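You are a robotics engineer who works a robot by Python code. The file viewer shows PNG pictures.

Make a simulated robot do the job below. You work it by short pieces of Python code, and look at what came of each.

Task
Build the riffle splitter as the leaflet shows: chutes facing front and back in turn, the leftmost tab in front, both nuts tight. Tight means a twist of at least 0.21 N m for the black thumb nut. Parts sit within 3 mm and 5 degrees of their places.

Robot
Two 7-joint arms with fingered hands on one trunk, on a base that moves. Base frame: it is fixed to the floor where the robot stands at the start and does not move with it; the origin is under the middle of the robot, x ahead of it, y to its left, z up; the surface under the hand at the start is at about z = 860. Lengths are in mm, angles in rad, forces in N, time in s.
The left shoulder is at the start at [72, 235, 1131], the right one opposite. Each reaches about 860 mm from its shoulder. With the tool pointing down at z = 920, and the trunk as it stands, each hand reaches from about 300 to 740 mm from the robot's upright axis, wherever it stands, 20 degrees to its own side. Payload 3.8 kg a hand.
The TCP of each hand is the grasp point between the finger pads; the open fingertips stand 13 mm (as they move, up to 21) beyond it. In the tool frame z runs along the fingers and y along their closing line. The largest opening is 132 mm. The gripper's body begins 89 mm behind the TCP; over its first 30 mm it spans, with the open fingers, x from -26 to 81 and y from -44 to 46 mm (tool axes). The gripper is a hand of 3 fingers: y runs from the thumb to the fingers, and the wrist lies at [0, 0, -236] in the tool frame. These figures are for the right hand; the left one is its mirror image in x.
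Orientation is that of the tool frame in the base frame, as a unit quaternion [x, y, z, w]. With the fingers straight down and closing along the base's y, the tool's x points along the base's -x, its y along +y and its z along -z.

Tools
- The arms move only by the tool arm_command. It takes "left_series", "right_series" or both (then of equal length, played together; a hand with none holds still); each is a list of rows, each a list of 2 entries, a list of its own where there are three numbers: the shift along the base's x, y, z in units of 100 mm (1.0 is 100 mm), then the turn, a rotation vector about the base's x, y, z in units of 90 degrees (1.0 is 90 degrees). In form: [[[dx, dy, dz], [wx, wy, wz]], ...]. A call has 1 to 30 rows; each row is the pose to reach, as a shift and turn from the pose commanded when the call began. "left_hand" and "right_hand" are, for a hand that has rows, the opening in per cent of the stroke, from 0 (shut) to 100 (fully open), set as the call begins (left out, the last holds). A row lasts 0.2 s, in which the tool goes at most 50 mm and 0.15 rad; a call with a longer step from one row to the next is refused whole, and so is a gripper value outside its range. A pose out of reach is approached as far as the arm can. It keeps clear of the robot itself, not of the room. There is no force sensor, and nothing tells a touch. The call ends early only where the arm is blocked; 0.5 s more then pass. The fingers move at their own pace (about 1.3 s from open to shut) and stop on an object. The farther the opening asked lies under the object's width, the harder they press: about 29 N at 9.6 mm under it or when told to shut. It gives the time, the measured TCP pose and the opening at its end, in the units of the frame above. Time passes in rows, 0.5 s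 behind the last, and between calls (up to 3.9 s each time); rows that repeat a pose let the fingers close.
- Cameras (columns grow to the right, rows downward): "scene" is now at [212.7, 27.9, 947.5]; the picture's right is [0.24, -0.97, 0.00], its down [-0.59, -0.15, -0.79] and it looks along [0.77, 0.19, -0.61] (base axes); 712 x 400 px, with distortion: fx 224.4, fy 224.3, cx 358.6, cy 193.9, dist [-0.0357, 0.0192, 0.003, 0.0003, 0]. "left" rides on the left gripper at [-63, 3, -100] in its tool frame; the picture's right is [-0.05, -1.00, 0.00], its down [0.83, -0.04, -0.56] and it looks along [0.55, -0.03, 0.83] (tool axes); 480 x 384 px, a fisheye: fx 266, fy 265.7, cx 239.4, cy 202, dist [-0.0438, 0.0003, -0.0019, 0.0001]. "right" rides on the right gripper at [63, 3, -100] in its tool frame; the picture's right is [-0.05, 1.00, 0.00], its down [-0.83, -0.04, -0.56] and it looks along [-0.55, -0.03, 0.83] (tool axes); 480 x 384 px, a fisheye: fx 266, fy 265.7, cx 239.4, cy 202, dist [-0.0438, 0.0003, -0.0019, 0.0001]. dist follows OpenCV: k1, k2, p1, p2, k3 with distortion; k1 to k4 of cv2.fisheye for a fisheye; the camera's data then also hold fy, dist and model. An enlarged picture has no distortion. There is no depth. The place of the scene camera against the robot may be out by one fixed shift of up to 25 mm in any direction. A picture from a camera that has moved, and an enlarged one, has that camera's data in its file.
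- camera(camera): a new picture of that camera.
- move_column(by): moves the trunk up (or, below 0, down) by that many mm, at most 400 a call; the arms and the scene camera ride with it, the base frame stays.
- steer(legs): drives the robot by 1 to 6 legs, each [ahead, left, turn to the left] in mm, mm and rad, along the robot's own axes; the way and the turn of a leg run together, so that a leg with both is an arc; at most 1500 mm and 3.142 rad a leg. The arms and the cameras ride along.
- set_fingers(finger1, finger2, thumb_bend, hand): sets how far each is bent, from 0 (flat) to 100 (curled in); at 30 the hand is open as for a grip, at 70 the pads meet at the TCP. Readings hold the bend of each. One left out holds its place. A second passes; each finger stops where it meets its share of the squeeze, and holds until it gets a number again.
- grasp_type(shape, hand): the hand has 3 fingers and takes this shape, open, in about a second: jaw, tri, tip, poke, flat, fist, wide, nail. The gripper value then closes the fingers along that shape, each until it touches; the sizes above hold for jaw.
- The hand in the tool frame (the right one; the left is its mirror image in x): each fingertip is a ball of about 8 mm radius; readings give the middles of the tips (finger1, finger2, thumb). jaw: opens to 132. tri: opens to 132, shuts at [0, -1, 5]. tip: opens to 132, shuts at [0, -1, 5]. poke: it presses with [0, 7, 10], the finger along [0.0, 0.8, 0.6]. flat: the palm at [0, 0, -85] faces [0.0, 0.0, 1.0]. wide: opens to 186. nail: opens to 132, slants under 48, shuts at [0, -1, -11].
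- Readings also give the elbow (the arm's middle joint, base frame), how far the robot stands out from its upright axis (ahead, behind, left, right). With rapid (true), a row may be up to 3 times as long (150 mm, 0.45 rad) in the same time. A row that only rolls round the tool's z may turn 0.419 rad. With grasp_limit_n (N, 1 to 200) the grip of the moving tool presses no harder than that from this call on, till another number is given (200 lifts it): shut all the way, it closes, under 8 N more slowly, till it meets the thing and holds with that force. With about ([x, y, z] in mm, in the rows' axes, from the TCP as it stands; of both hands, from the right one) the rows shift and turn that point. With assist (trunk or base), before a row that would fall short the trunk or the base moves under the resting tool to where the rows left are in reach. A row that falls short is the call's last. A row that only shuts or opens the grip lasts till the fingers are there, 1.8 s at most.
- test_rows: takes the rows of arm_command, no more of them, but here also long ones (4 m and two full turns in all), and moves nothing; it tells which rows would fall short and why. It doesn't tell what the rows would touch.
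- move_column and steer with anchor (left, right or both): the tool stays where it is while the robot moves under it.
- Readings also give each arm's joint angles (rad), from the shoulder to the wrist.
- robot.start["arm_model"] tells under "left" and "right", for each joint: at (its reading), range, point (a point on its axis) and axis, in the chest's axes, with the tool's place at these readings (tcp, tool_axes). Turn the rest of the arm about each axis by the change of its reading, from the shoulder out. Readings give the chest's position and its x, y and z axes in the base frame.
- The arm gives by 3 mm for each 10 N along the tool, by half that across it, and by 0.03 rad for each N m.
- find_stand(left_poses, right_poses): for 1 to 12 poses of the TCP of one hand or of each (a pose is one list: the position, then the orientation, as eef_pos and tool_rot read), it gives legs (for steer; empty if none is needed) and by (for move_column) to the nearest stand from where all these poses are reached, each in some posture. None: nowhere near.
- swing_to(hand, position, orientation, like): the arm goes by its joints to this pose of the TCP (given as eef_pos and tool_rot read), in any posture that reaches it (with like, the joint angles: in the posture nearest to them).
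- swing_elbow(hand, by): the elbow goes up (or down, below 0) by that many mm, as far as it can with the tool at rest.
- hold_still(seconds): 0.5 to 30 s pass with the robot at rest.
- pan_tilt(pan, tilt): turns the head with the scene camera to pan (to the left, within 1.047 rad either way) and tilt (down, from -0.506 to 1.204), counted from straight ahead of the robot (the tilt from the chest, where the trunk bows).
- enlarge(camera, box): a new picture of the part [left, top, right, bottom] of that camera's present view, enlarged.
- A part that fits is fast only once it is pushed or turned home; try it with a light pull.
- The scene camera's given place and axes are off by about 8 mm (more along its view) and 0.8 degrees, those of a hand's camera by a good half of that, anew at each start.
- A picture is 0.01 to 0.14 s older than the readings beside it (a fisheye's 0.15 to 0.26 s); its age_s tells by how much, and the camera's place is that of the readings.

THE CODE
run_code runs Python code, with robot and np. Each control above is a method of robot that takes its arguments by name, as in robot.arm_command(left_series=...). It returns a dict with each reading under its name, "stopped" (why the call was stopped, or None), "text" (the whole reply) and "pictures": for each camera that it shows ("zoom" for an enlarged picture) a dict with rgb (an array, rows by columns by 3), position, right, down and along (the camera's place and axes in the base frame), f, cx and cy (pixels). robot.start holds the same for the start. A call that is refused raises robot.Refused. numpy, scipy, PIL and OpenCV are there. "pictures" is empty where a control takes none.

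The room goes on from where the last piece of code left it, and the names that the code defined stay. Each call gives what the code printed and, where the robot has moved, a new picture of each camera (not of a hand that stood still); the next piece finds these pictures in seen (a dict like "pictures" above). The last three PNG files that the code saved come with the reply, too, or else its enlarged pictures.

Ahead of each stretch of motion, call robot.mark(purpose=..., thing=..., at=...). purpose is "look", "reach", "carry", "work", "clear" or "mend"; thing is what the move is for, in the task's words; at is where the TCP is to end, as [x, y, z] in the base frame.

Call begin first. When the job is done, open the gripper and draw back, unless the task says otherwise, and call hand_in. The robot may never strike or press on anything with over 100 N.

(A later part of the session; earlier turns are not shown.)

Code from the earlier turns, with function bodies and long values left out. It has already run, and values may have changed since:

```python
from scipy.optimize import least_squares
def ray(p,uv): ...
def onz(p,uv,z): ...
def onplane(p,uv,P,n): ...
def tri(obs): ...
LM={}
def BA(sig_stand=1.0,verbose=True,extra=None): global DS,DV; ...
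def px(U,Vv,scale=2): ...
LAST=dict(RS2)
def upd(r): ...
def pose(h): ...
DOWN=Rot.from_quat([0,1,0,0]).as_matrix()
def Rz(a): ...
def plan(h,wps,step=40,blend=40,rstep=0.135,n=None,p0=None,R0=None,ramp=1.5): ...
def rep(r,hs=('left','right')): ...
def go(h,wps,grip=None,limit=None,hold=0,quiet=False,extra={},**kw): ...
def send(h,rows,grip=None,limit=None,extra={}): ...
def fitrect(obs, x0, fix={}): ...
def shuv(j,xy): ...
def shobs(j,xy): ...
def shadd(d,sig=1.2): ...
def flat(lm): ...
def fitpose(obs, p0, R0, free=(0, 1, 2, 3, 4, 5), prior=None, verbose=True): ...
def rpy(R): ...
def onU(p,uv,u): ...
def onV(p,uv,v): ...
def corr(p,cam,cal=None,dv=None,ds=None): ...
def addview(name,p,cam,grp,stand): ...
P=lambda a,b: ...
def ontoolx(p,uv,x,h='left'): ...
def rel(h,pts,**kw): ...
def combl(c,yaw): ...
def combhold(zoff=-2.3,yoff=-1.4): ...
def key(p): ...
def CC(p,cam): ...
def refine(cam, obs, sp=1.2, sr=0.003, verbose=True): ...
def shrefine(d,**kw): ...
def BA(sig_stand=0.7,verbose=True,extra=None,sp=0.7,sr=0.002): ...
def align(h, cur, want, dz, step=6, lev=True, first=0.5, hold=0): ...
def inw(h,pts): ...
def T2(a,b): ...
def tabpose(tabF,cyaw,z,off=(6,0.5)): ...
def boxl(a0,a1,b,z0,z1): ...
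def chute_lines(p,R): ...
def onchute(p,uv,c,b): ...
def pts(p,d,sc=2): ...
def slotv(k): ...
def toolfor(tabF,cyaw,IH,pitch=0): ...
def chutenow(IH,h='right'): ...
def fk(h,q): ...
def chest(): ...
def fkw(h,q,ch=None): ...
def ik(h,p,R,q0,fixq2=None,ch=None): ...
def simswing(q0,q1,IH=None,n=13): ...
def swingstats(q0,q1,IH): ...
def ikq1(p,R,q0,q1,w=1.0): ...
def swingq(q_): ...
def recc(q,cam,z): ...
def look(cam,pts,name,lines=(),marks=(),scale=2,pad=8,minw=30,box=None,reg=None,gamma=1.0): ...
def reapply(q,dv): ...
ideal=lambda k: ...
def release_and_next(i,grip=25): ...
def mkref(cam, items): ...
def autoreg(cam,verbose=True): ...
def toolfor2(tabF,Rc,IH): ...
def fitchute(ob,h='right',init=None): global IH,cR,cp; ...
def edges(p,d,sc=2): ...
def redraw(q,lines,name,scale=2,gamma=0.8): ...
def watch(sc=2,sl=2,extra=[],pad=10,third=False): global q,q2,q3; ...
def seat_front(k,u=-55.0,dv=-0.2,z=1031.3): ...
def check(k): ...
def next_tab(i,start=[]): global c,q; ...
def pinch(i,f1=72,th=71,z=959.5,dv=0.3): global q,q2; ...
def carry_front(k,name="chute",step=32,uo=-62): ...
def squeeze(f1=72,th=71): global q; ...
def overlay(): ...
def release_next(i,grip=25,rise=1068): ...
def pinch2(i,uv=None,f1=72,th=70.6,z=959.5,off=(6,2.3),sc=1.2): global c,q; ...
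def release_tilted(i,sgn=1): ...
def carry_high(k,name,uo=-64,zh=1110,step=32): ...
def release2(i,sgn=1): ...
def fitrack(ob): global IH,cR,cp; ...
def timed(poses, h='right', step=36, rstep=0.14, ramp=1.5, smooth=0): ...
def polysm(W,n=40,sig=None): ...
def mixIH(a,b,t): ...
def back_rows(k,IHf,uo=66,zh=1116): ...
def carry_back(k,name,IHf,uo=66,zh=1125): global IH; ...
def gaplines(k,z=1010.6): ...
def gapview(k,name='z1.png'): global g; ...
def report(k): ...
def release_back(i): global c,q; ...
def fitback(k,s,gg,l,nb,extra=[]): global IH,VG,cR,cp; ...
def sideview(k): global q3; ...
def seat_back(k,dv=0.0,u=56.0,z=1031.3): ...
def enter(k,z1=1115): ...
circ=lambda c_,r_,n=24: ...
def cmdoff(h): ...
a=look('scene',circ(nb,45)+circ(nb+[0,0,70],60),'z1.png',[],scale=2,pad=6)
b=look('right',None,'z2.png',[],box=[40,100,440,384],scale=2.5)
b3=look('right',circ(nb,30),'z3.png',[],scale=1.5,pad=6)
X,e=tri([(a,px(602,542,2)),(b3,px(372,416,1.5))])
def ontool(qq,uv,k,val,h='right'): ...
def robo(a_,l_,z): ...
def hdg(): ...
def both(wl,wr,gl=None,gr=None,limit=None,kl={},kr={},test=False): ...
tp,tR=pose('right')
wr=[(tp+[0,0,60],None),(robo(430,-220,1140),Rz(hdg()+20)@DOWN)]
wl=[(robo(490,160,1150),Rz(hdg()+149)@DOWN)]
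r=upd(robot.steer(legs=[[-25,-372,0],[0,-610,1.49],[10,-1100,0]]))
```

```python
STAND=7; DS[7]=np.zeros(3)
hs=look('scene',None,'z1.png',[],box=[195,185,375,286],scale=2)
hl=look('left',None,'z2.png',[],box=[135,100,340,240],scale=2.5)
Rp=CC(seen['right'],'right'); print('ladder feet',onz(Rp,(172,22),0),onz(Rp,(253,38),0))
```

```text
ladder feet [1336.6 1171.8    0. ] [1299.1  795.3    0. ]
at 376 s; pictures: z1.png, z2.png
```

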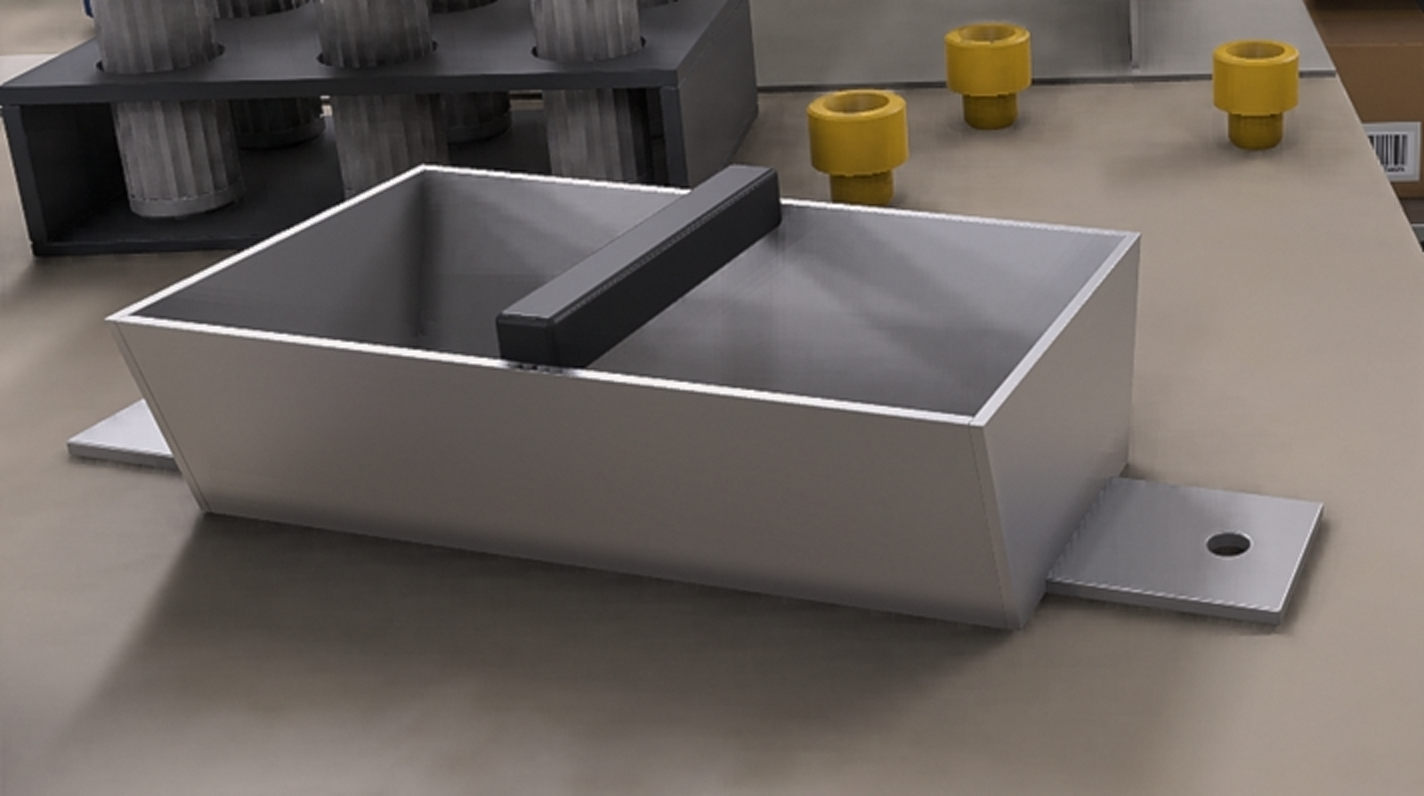

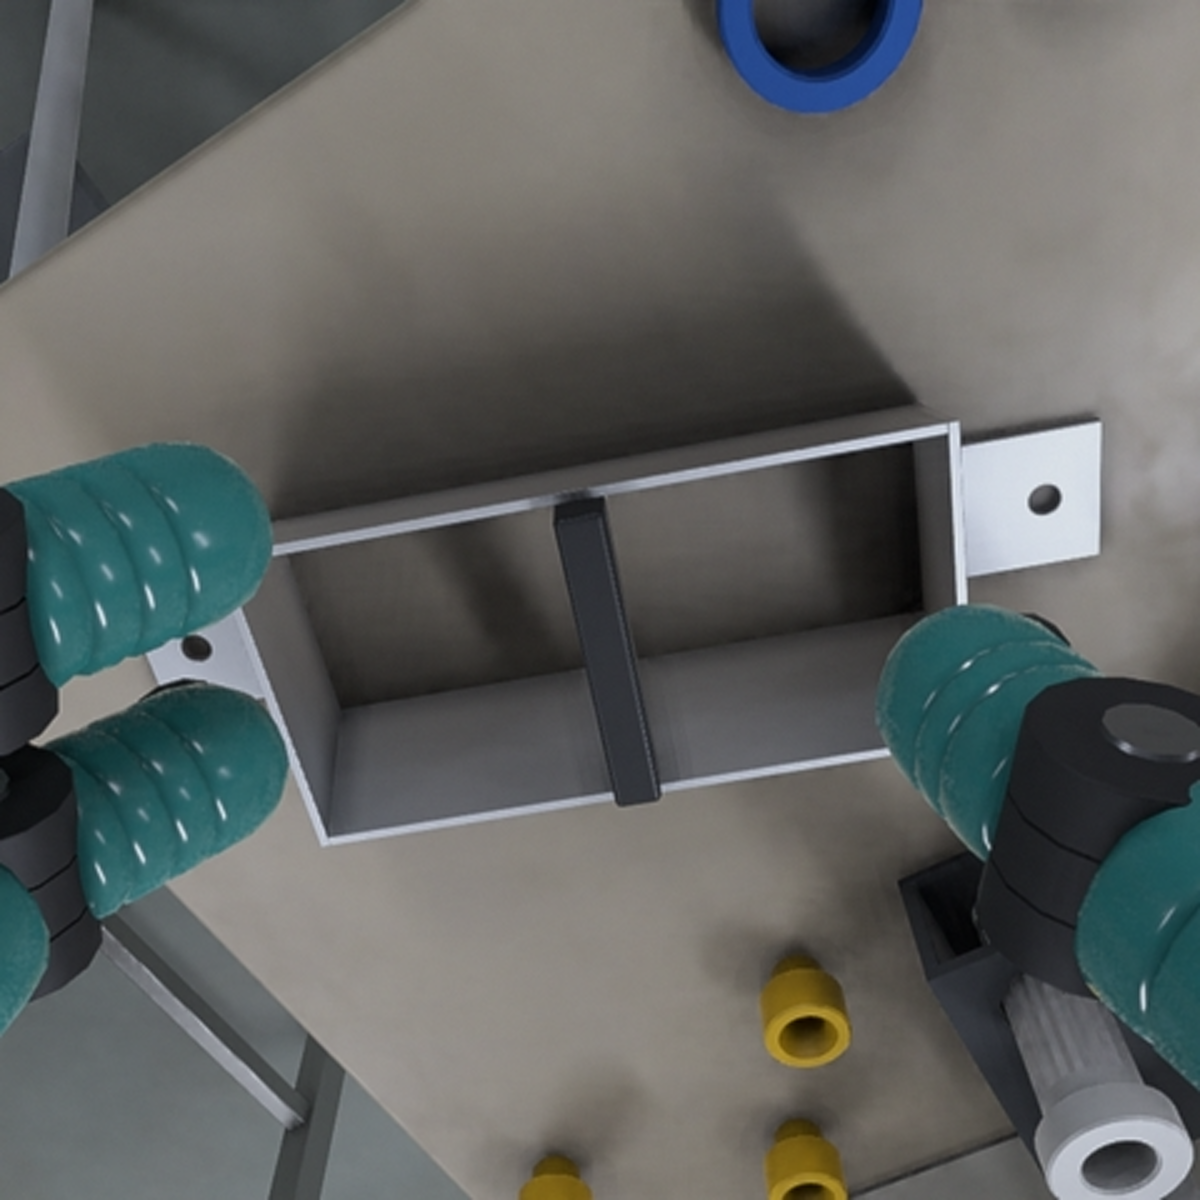

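```python
print(LM['sL'],LM['sR'],np.linalg.norm(np.array(LM['sL'])-LM['sR']))
SD=np.linalg.norm(np.array(LM['sL'])-LM['sR'])/2
def hmodel(m):
    L,Wt,Wb,H,bw,bz,bl,FL,FW,t=m; M={}
    for sa,A in ((1,'L'),(-1,'R')):
        M['h'+A]=(0,sa*SD,t)
        for sb,B in ((-1,'N'),(1,'F')):
            M['t'+B+A]=(sb*Wt,sa*L,H); M['b'+B+A]=(sb*Wb,sa*L,0); M['bar'+B+A]=(sb*bl,sa*bw,bz); M['f'+B+A]=(sb*FW,sa*FL,t); M['fb'+B+A]=(sb*FW,sa*FL,0); M['fi'+B+A]=(sb*FW,sa*L,t)
    return {k:np.array(v,float) for k,v in M.items()}
os_={'tNL':(106,319),'tNR':(984,426),'tFR':(1141,233),'tFL':(424,165),'hR':(1228,544),'fNL':(68,441),'fbNL':(69,456),'fNR':(1281,612),'fbNR':(1279,625),'fFR':(1324,503),'fiNR':(1048,579),'fiFR':(1114,477),'barNL':(495,315),'barNR':(556,320),'barFL':(735,164),'barFR':(779,168),'bNL':(203,513),'bNR':(1020,630)}
ol_={'tNL':(960,421),'tFR':(324,846),'hR':(197,647),'fNL':(1101,420),'fFL':(1101,554),'hL':(1044,498),'barNL':(604,513),'barNR':(556,521),'barFL':(661,799),'barFR':(617,807),'bNL':(916,404)}
def hres(x,det=False):
    M=hmodel(x[4:14]); R=Rz(x[3]); out=[]
    for qq,ob,sc,sh in ((hs,os_,2,x[14:17]),(hl,ol_,2.5,np.zeros(3))):
        for k,u in ob.items():
            o,d=ray(qq,px(*u,sc)); e=np.cross(x[:3]+R@M[k]-o-sh,d); out+=list(e)
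    if det: return np.linalg.norm(np.reshape(out,(-1,3)),axis=1)
    return np.r_[out,x[14:17]*0.05,(x[2]-859)*0.1]
s_=least_squares(hres,[968,480,859,150,101,45,35,50,6,62,45,154,23,3,0,0,0]); print(s_.x.round(1).tolist()); print(hres(s_.x,True).round(1).tolist())
HM=hmodel(s_.x[4:14]); hp,hR=s_.x[:3],Rz(s_.x[3])
```

```text
[ 327.9  329.2 1029.3] [ 302.9   57.5 1029.3] 272.8432406793219
[966.0, 528.5, 857.7, 155.2, 101.1, 50.0, 36.1, 55.2, 6.6, 64.9, 46.4, 153.4, 22.1, 3.6, 1.2, 4.8, 0.4]
[0.2, 0.1, 0.3, 0.1, 0.4, 0.3, 0.4, 0.1, 0.6, 0.2, 0.6, 0.8, 0.2, 0.7, 0.7, 0.1, 0.4, 0.4, 0.3, 0.4, 0.3, 0.1, 0.6, 0.2, 0.1, 0.5, 0.2, 0.3, 1.2]
at 376 s; pictures: none, as the robot has not moved
```

```python
robot.mark(purpose="reach", thing="hopper", at=[float(hp[0]),float(hp[1]),922.])
R=Rz(155.2+180)@DOWN; p=np.array([hp[0],hp[1],955.])
print(cmdoff('left')); wp=[(p+[0,0,90],R),(p,R)]; print(robot.test_rows(left_series=plan('left',wp+[(p-[0,0,35],R)],blend=60))['text'][:200])
r=go('left',wp,blend=60,grip=26); print(r['left_joint angles'],cmdoff('left'))
def hlines(p,R,M=None):
    M=M or HM; Ls=[['tNL','tNR','tFR','tFL','tNL'],['bNL','bNR','bFR','bFL','bNL'],['barNL','barNR','barFR','barFL','barNL'],['fiNL','fNL','fFL','fiFL'],['fiNR','fNR','fFR','fiFR']]+[['t'+k,'b'+k] for k in ('NL','NR','FL','FR')]
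    return [np.array([p+R@M[k] for k in l]) for l in Ls]+[np.array([p+R@(M[h]+[4.6*np.cos(a),4.6*np.sin(a),0]) for a in np.linspace(0,6.3,17)]) for h in ('hL','hR')]
hl2=look('left',None,'z2.png',hlines(hp,hR),box=[60,20,420,330],scale=2.5)
hs2=look('scene',None,'z1.png',hlines(hp,hR),box=[195,165,375,286],scale=2)
```

```text
[-1.3  0.1  0.1]
every row is in reach
left fingertips at the last pose, as now bent (base frame): [[990.0, 555.0, 915.0], [969.0, 566.0, 914.0], [950.0, 496.0, 916.0]]
t=378.6 left: [963.6 528.3 955.7] yaw -24.96 tilt [-0.36, -0.04] open 33.8 | base [1584.1, 550.6, 3.006] chest [1601.7, 551.1, 1184.3] stopped None  
[1.702, 0.461, -1.482, 0.712, -1.382, 1.477, 1.848] [ 1.6  0.4 -0.3]
at 379 s; pictures: scene, left, z2.png, z1.png
```

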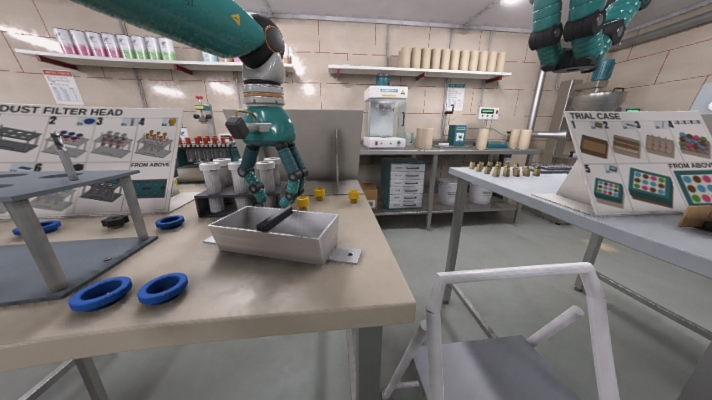

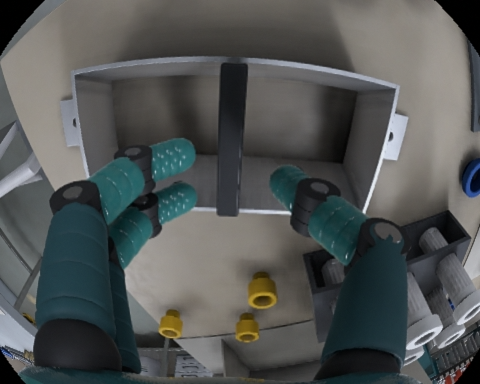

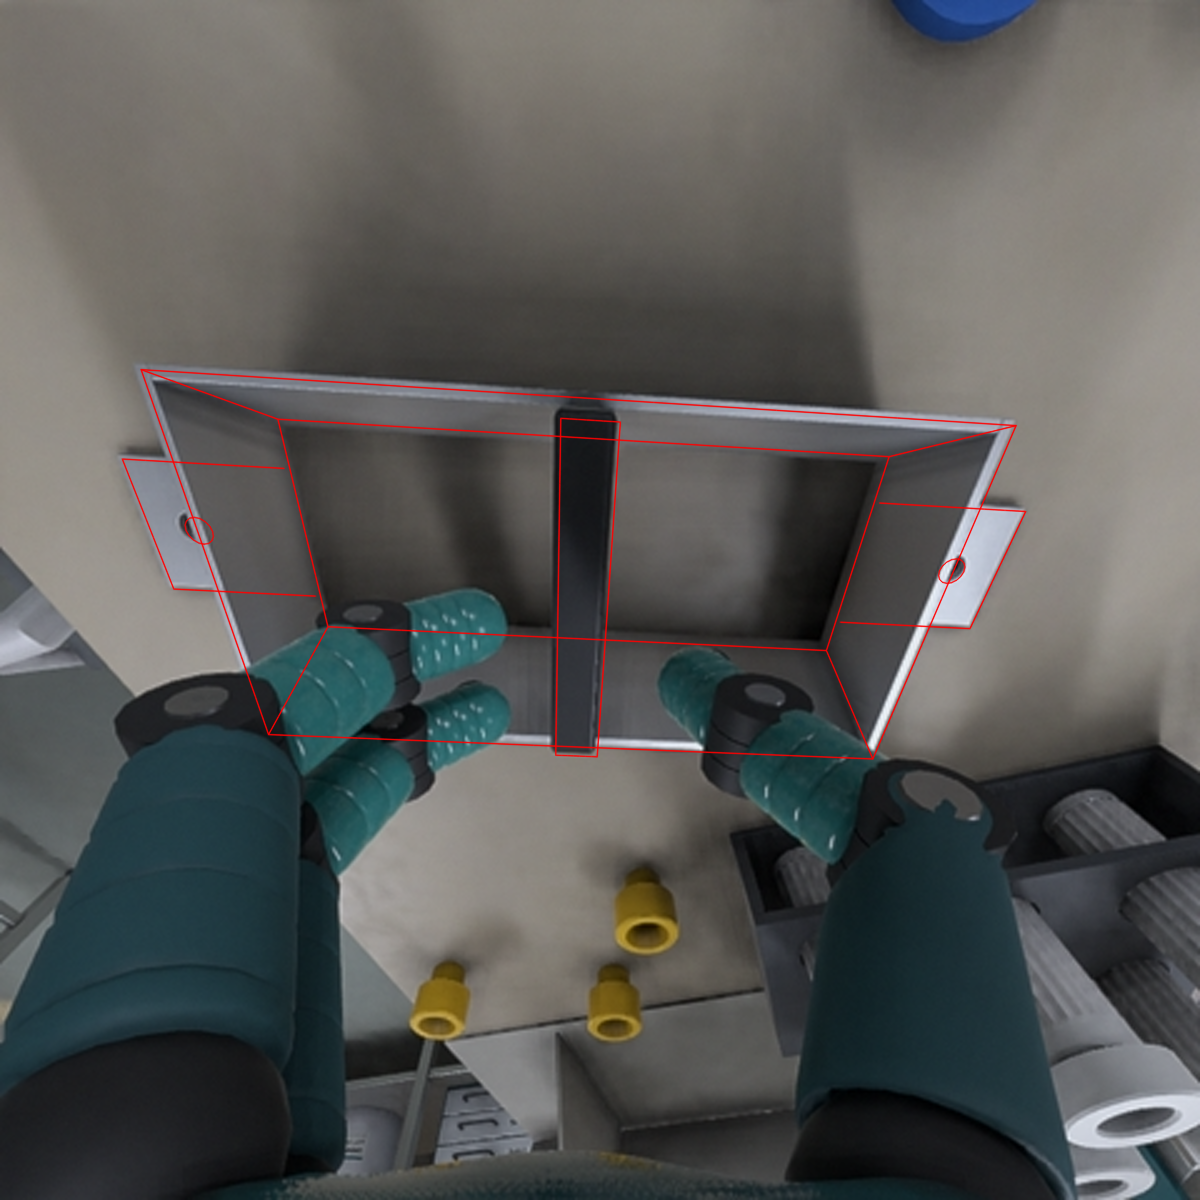

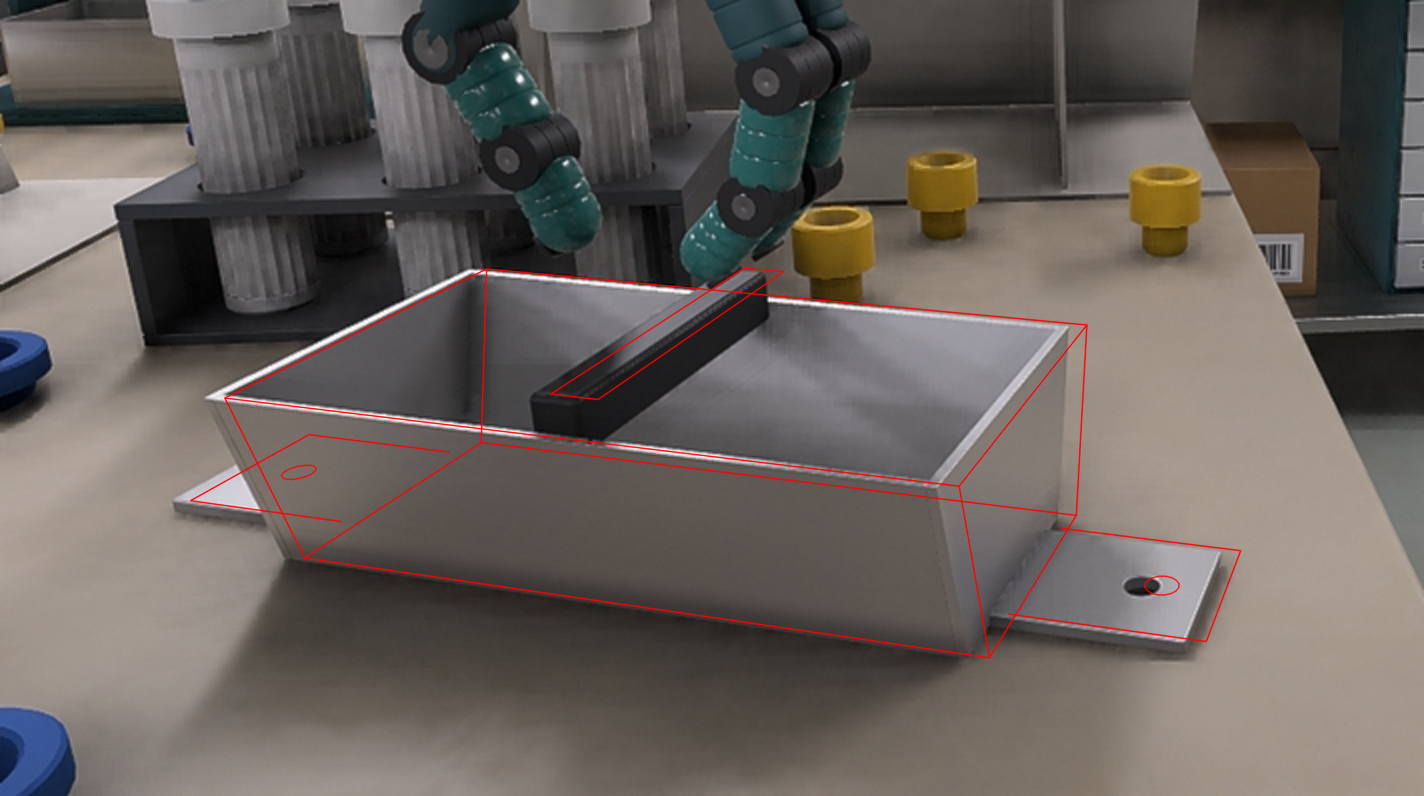

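```python
ol2={'tNR':(135,365),'tNL':(1015,421),'tFL':(872,757),'fNR':(118,454),'fFR':(170,587),'fNL':(1024,508),'fFL':(969,628),'barNR':(555,411),'barNL':(616,414),'barFR':(552,754),'barFL':(595,755),'hR':(196,527),'hL':(952,569)}
def hres(x,det=False):
    M=hmodel(x[4:14]); R=Rz(x[3]); out=[]
    for qq,ob,sc,sh,w in ((hs,os_,2,x[14:17],1),(hl,ol_,2.5,x[17:20],1),(hl2,ol2,2.5,np.zeros(3),1.5)):
        for k,u in ob.items():
            o,d=ray(qq,px(*u,sc)); e=np.cross(x[:3]+R@M[k]-o-sh,d); out+=list(e*w)
    if det: return np.linalg.norm(np.reshape(out,(-1,3)),axis=1)
    return np.r_[out,x[14:17]*0.05,x[17:20]*0.2,(x[2]-859)*0.1]
s_=least_squares(hres,np.r_[s_.x,0,0,0]); print(s_.x.round(1).tolist()); print(hres(s_.x,True).round(1).tolist())
HM=hmodel(s_.x[4:14]); hp,hR=s_.x[:3],Rz(s_.x[3])
R=hR@Rz(180)@DOWN; p=hp+[0,0,s_.x[9]-6.3+4.5]-R@[0,-0.5,0]; print(p)
r=go('left',[(p,R)],step=14)
r=send('left',[[[0,0,0],[0,0,0]]],grip=0,limit=30); rep(r,('left',)); print(r['left_fingertips'],r['left_bend'])
hl3=look('left',None,'z2.png',hlines(hp,hR),box=[20,30,460,330],scale=2.5)
hs2=look('scene',None,'z1.png',[],box=[225,175,335,250],scale=2)
```

```text
[967.1, 528.8, 858.3, 155.2, 101.1, 49.9, 36.2, 55.1, 6.6, 64.8, 46.6, 153.3, 22.3, 3.5, 2.2, 5.0, 0.8, 1.1, 0.3, 0.4]
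[0.3, 0.1, 0.3, 0.1, 0.5, 0.4, 0.4, 0.1, 0.5, 0.3, 0.7, 0.8, 0.1, 0.7, 0.6, 0.3, 0.5, 0.4, 0.3, 0.4, 0.3, 0.3, 0.8, 0.2, 0.2, 0.5, 0.4, 0.3, 1.2, 0.3, 0.1, 0.2, 0.4, 0.1, 0.5, 0.7, 0.6, 0.7, 0.3, 0.2, 0.7, 0.6]
[967.3 529.2 921.3]
t=380.0 left: [967.5 530.4 920.4] yaw -24.96 tilt [0.22, -0.05] open 33.8 | base [1584.2, 550.6, 3.006] chest [1601.8, 551.0, 1184.3] stopped None  
t=381.5 left: [968.  529.5 921.7] yaw -24.96 tilt [0.36, 0.04] open 9.0 | base [1584.2, 550.6, 3.006] chest [1601.7, 551.2, 1184.3] stopped None  
[[-12.5, 10.2, 5.6], [11.8, 10.3, 4.9], [0.2, -16.6, 3.8]] [68.0, 68.0, 66.0]
at 381 s; pictures: scene, left, z2.png, z1.png
```

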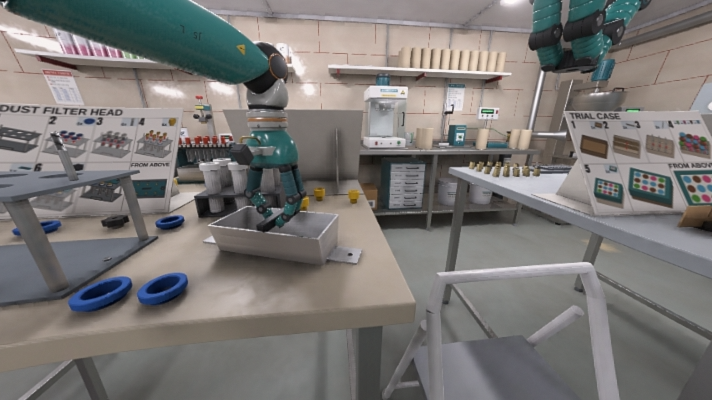

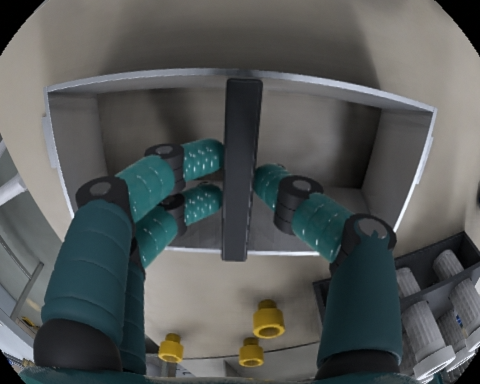

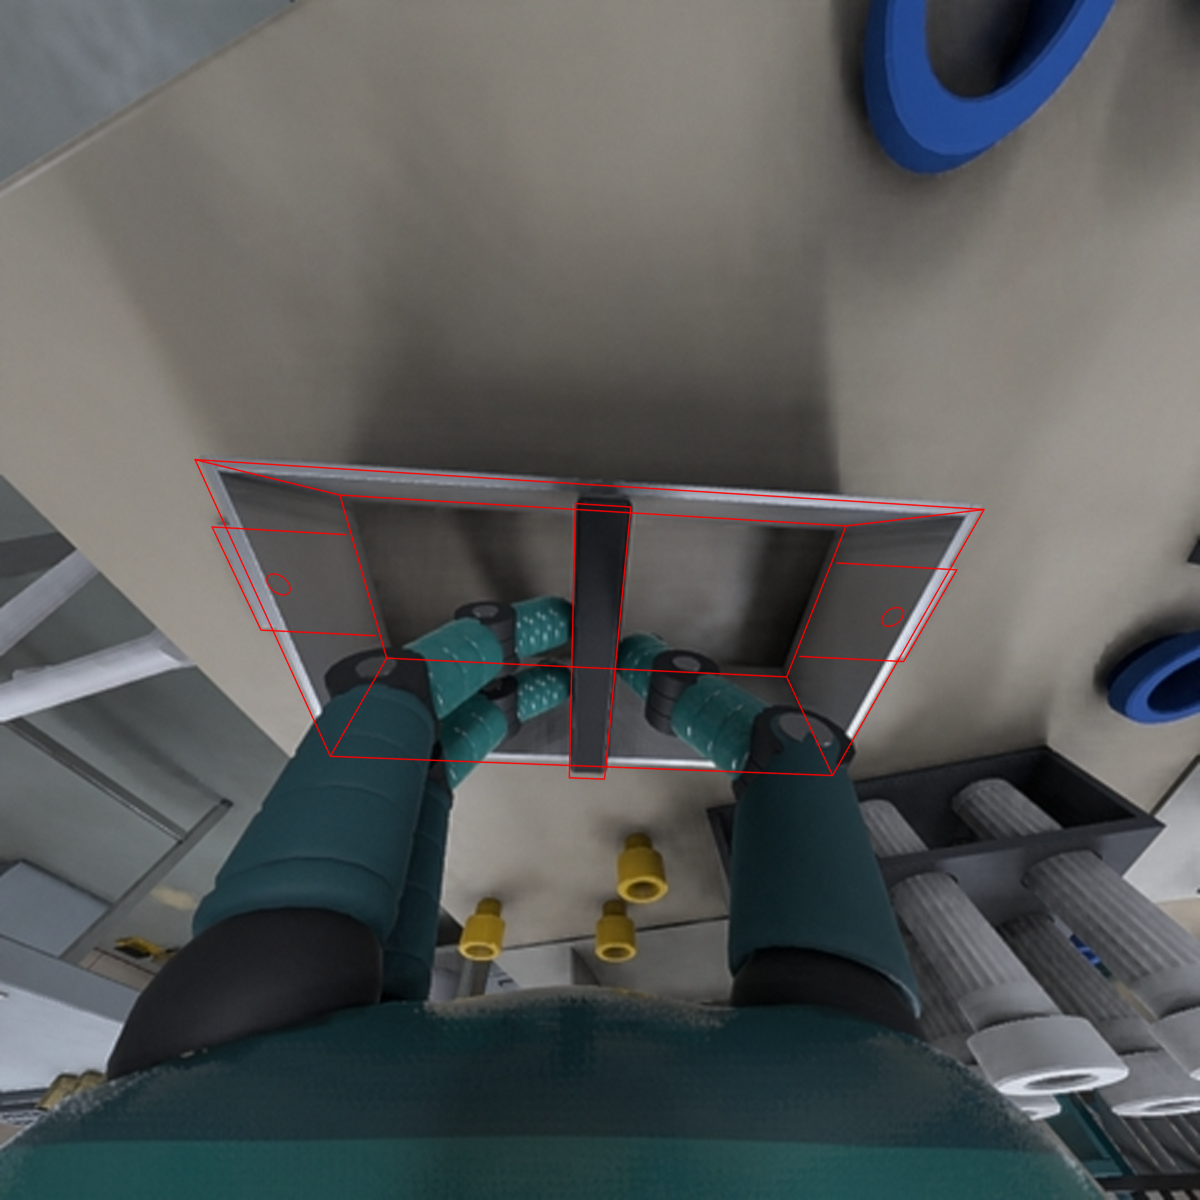

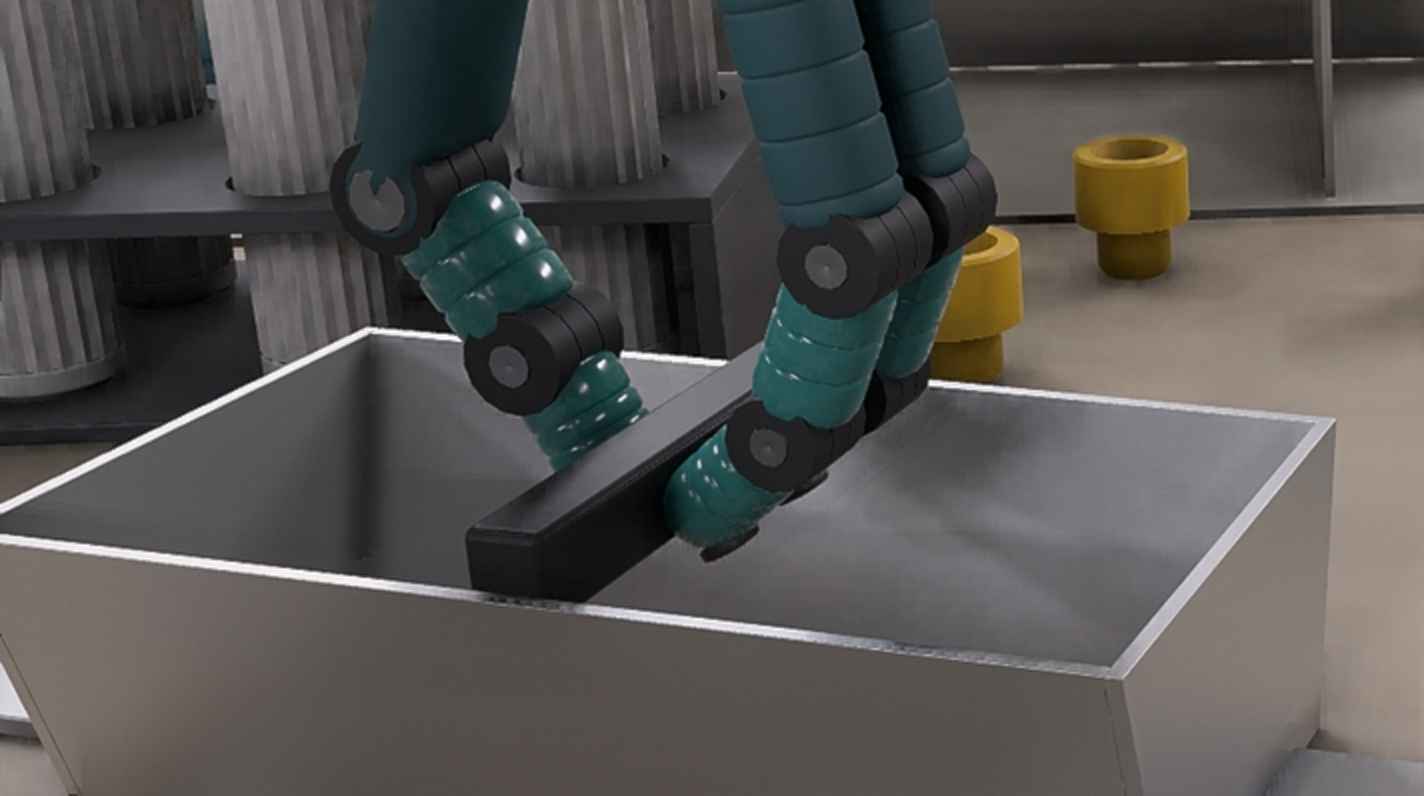

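```python
robot.mark(purpose="carry", thing="hopper", at=[315.,193.5,1074.])
tp,tR=pose('left'); r=go('left',[(tp+[0,0,35],None)],step=14); print(r['left_fingertips'],r['left_bend'])
tp2,tR2=pose('left'); HI=((hp-tp)@tR,tR.T@hR)
hl3=look('left',None,'z2.png',hlines(*chutenow(HI,'left')),box=[20,30,460,330],scale=2)
hs2=look('scene',None,'z1.png',hlines(*chutenow(HI,'left')),box=[195,155,375,276],scale=1.5)
```

```text
t=382.9 left: [967.3 528.9 956.9] yaw -24.96 tilt [0.36, 0.04] open 8.8 | base [1584.2, 550.6, 3.006] chest [1601.5, 551.1, 1184.3] stopped None  
[[-12.1, 10.2, 5.0], [11.8, 10.3, 4.9], [-0.4, -14.7, 3.8]] [69.0, 69.0, 66.0]
at 383 s; pictures: scene, left, z2.png, z1.png
```

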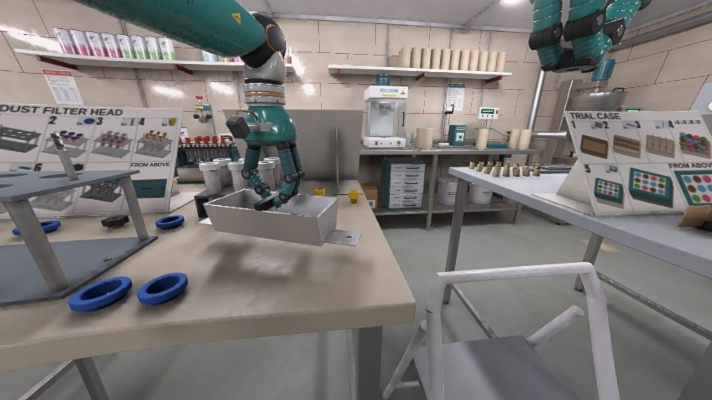

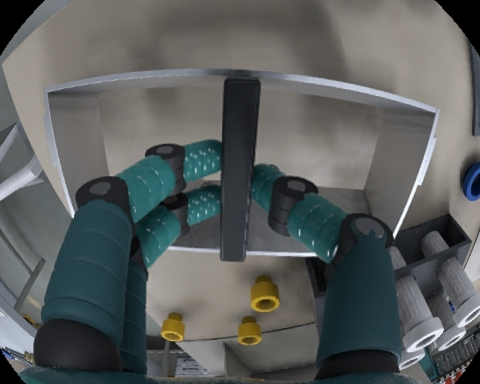

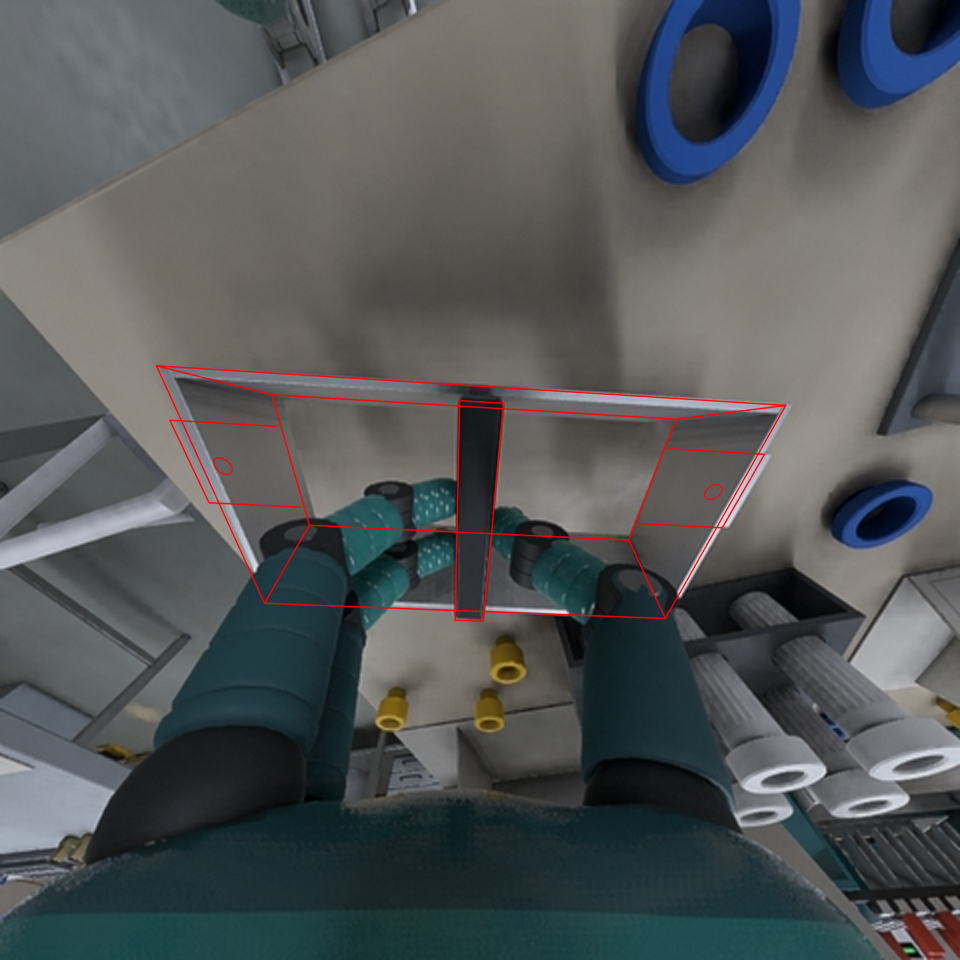

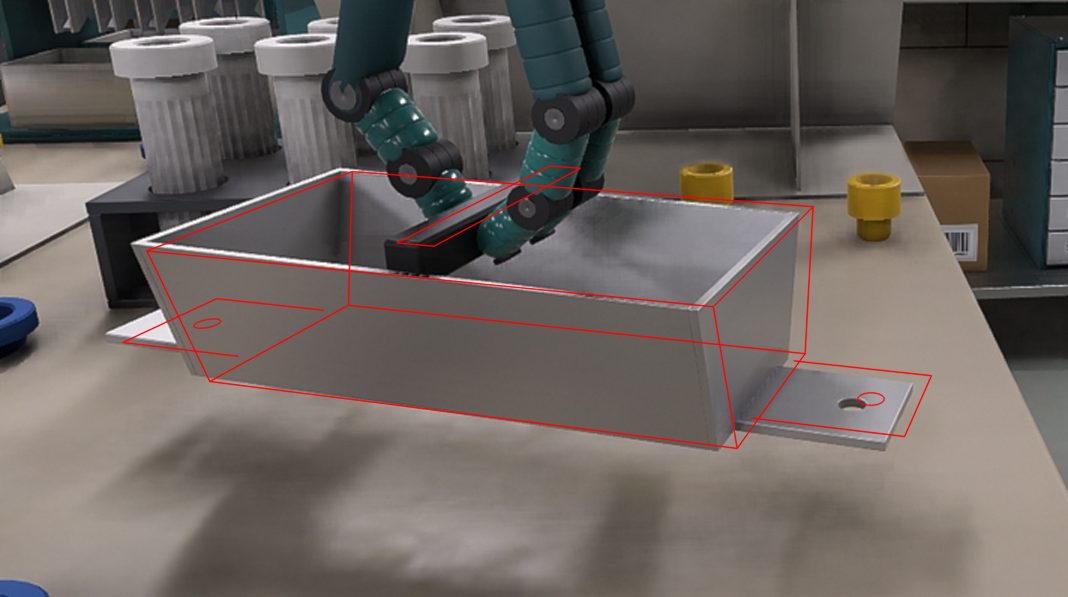

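```python
tp,tR=pose('left'); Rl=Rz(hdg()+180)@DOWN
wp=[(tp+[0,0,120],None),(robo(486,70,1166),Rl)]
print(robot.test_rows(left_series=plan('left',wp,step=32,blend=60))['text'][:100])
r=go('left',wp,step=32,blend=60); print(r['left_fingertips'],r['left_joint angles'],r['stands out'])
hl3=look('left',None,'z2.png',hlines(*chutenow(HI,'left')),box=[20,30,460,330],scale=2)
```

```text
every row is in reach
left fingertips at the last pose, as now bent (base frame): [[1108.0, 556.0, 1
t=385.9 left: [1095.3  547.  1165.4] yaw -7.80 tilt [0.02, 0.23] open 8.9 | base [1584.2, 550.6, 3.006] chest [1601.5, 551.1, 1184.3] stopped None  
[[-12.1, 10.2, 5.0], [11.8, 10.3, 4.9], [-0.4, -14.7, 3.8]] [2.025, 0.759, -1.365, 1.321, -1.175, 1.731, 2.592] [533.0, 280.0, 374.0, 510.0]
at 386 s; pictures: scene, left, z2.png
```

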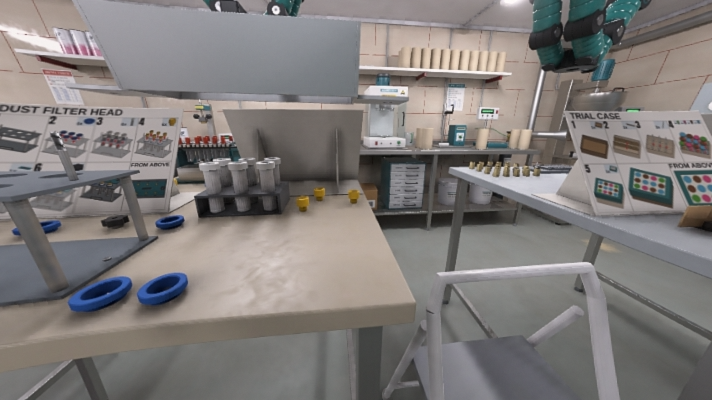

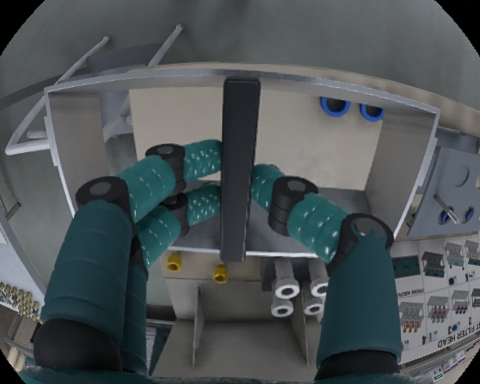

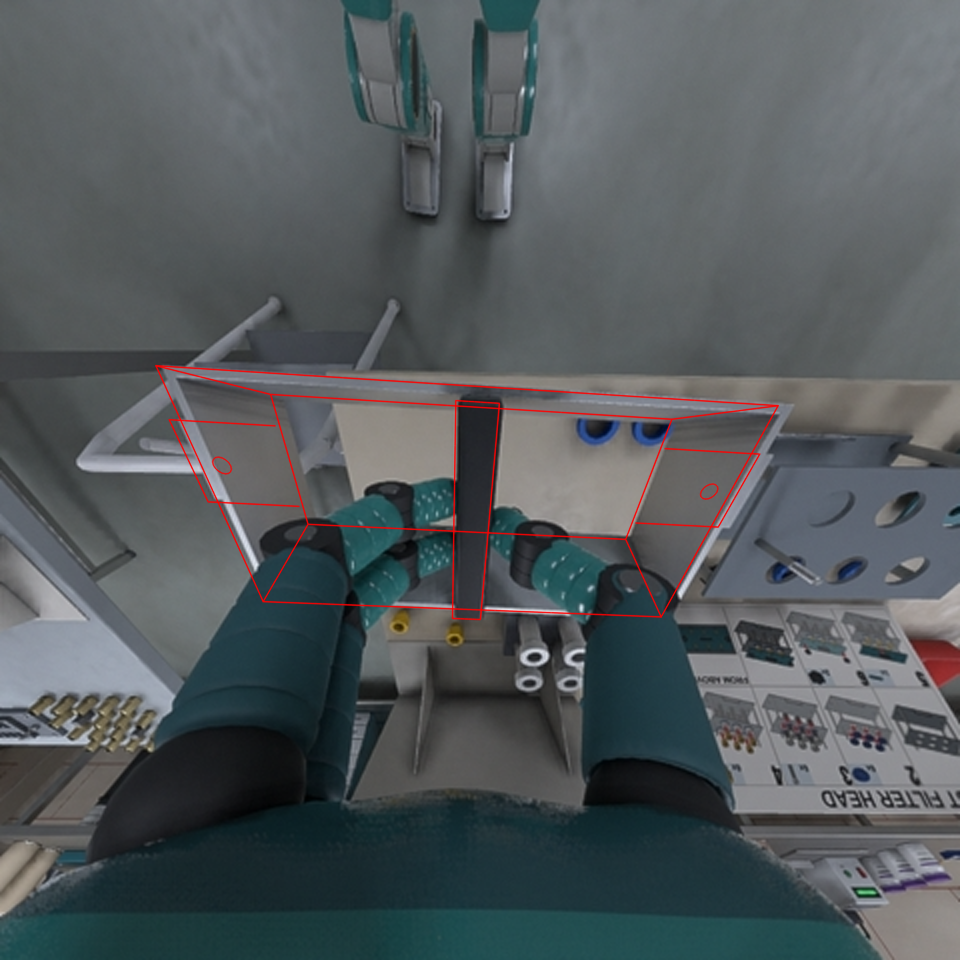

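```python
S=CC(seen['scene'],'scene'); X,e=tri([(S,(55,131)),(hl3,px(817,578,2))]); print('post top',X,e)
if X[2]<1085:
    r=upd(robot.steer(legs=[[7,1076,0],[0,619,-1.52],[0,800,0]])); rep(r); print(r['left_fingertips'],r['right_fingertips'])
```

```text
post top [ 968.6  258.4 1066.9] [0.7, 0.7]
t=408.0 left: [ 158.1 -308.6 1164.6] yaw -94.94 tilt [0.33, 0.15] open 8.7 | right: [ 443.5 -385.1 1140.8] yaw 105.44 tilt [0.14, 0.18] open 20.7 | base [189.1, -796.5, 1.491] chest [187.0, -814.7, 1185.0] stopped None {'cut short': 'leg 2'} 
[[-12.3, 10.1, 4.7], [12.9, 9.6, 6.0], [-0.4, -14.7, 3.8]] [[11.8, 15.2, 4.3], [-11.7, 18.2, 4.2], [0.0, -17.3, 4.3]]
at 408 s; pictures: scene, right, left
```

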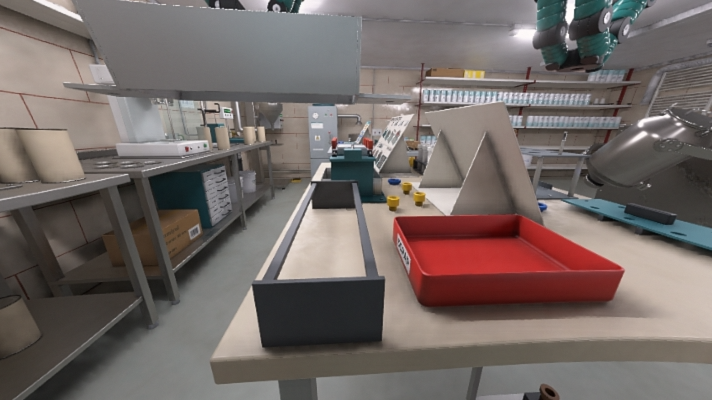

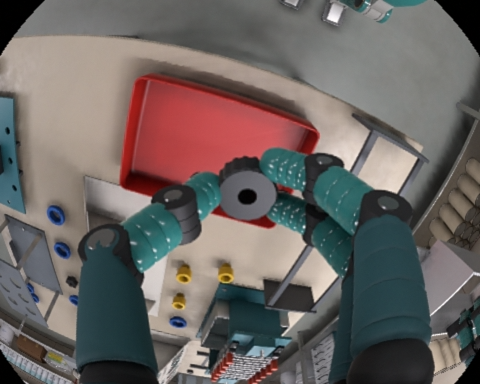

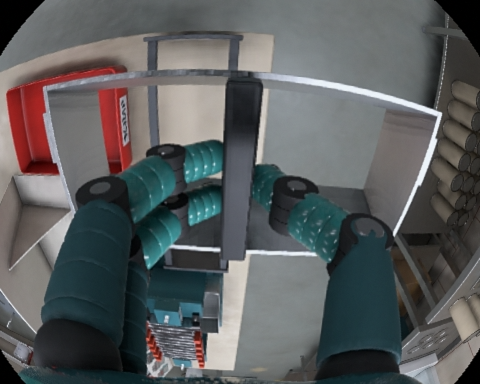

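```python
def legto(x,y,h):
    x0,y0,h0=LAST['robot x, y, heading']; d=h-h0; hm=h0+d/2; k=1 if abs(d)<1e-4 else (d/2)/np.sin(d/2)
    dx,dy=x-x0,y-y0; return [float(k*(dx*np.cos(hm)+dy*np.sin(hm))),float(k*(-dx*np.sin(hm)+dy*np.cos(hm))),float(d)]
r=upd(robot.steer(legs=[[0,65,0],[0,617,-1.583]])); rep(r)
lg=legto(-168.6,238.2,-0.092); print(lg)
if abs(lg[2])<0.15 and abs(lg[0])<120:
    r=upd(robot.steer(legs=[lg])); rep(r); print(r['left_fingertips'],r['right_fingertips'])
```

```text
t=415.0 left: [ 260.1 -346.4 1165.5] yaw 173.46 tilt [0.22, -0.13] open 8.7 | right: [ 176.8 -629.8 1139.9] yaw 13.89 tilt [0.0, 0.0] open 20.3 | base [-226.9, -364.1, -0.106] chest [-247.0, -362.0, 1183.9] stopped None {'cut short': 'leg 2'} 
[-1.5158241333282658, 605.1180570908579, 0.013999999999999999]
t=420.6 left: [ 318.8  258.8 1164.3] yaw 174.16 tilt [0.11, -0.12] open 8.7 | right: [ 239.   -25.3 1139.7] yaw 14.48 tilt [0.01, -0.11] open 20.3 | base [-168.5, 228.8, -0.099] chest [-187.8, 237.4, 1184.8] stopped None  
[[-12.3, 10.1, 4.7], [12.0, 10.6, 5.0], [-0.4, -14.7, 3.8]] [[11.8, 15.2, 4.3], [-11.7, 18.2, 4.2], [0.2, -16.8, 4.4]]
at 421 s; pictures: scene, right, left
```

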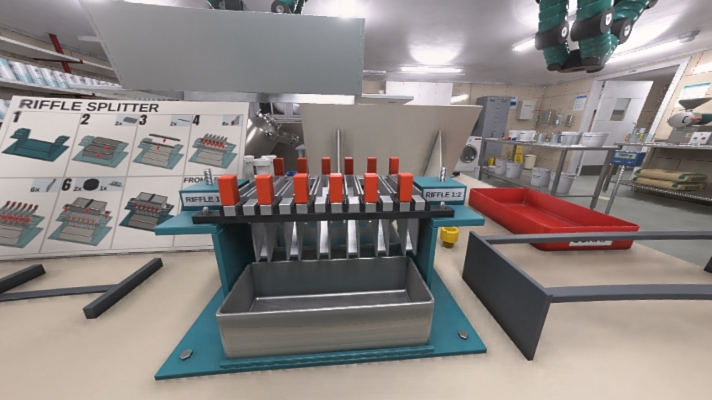

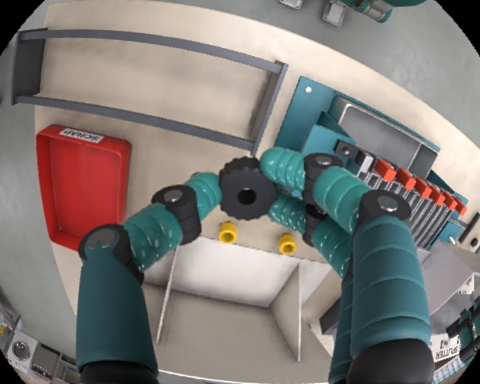

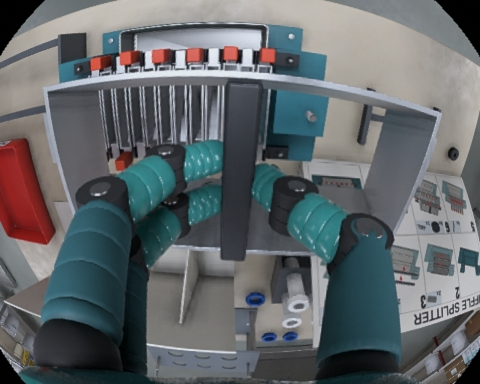

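```python
STAND=8; DS[8]=np.zeros(3)
autoreg('scene',True)
hs=look('scene',None,'z1.png',hlines(*chutenow(HI,'left')),box=[60,0,430,208],scale=2)
hl3=look('left',None,'z2.png',hlines(*chutenow(HI,'left')),marks=[LM[k] for k in ('sL','bNL','bNR','pNL','pNR','pFL')],box=[30,20,450,280],scale=3)
```

```text
[0.45, 0.61, 0.87, 0.49, 0.94] refine scene [-0.1 -0.1 -0.1] [-0.7  0.5 -0.1] res [0.04, 0.04]
at 421 s; pictures: z1.png, z2.png
```

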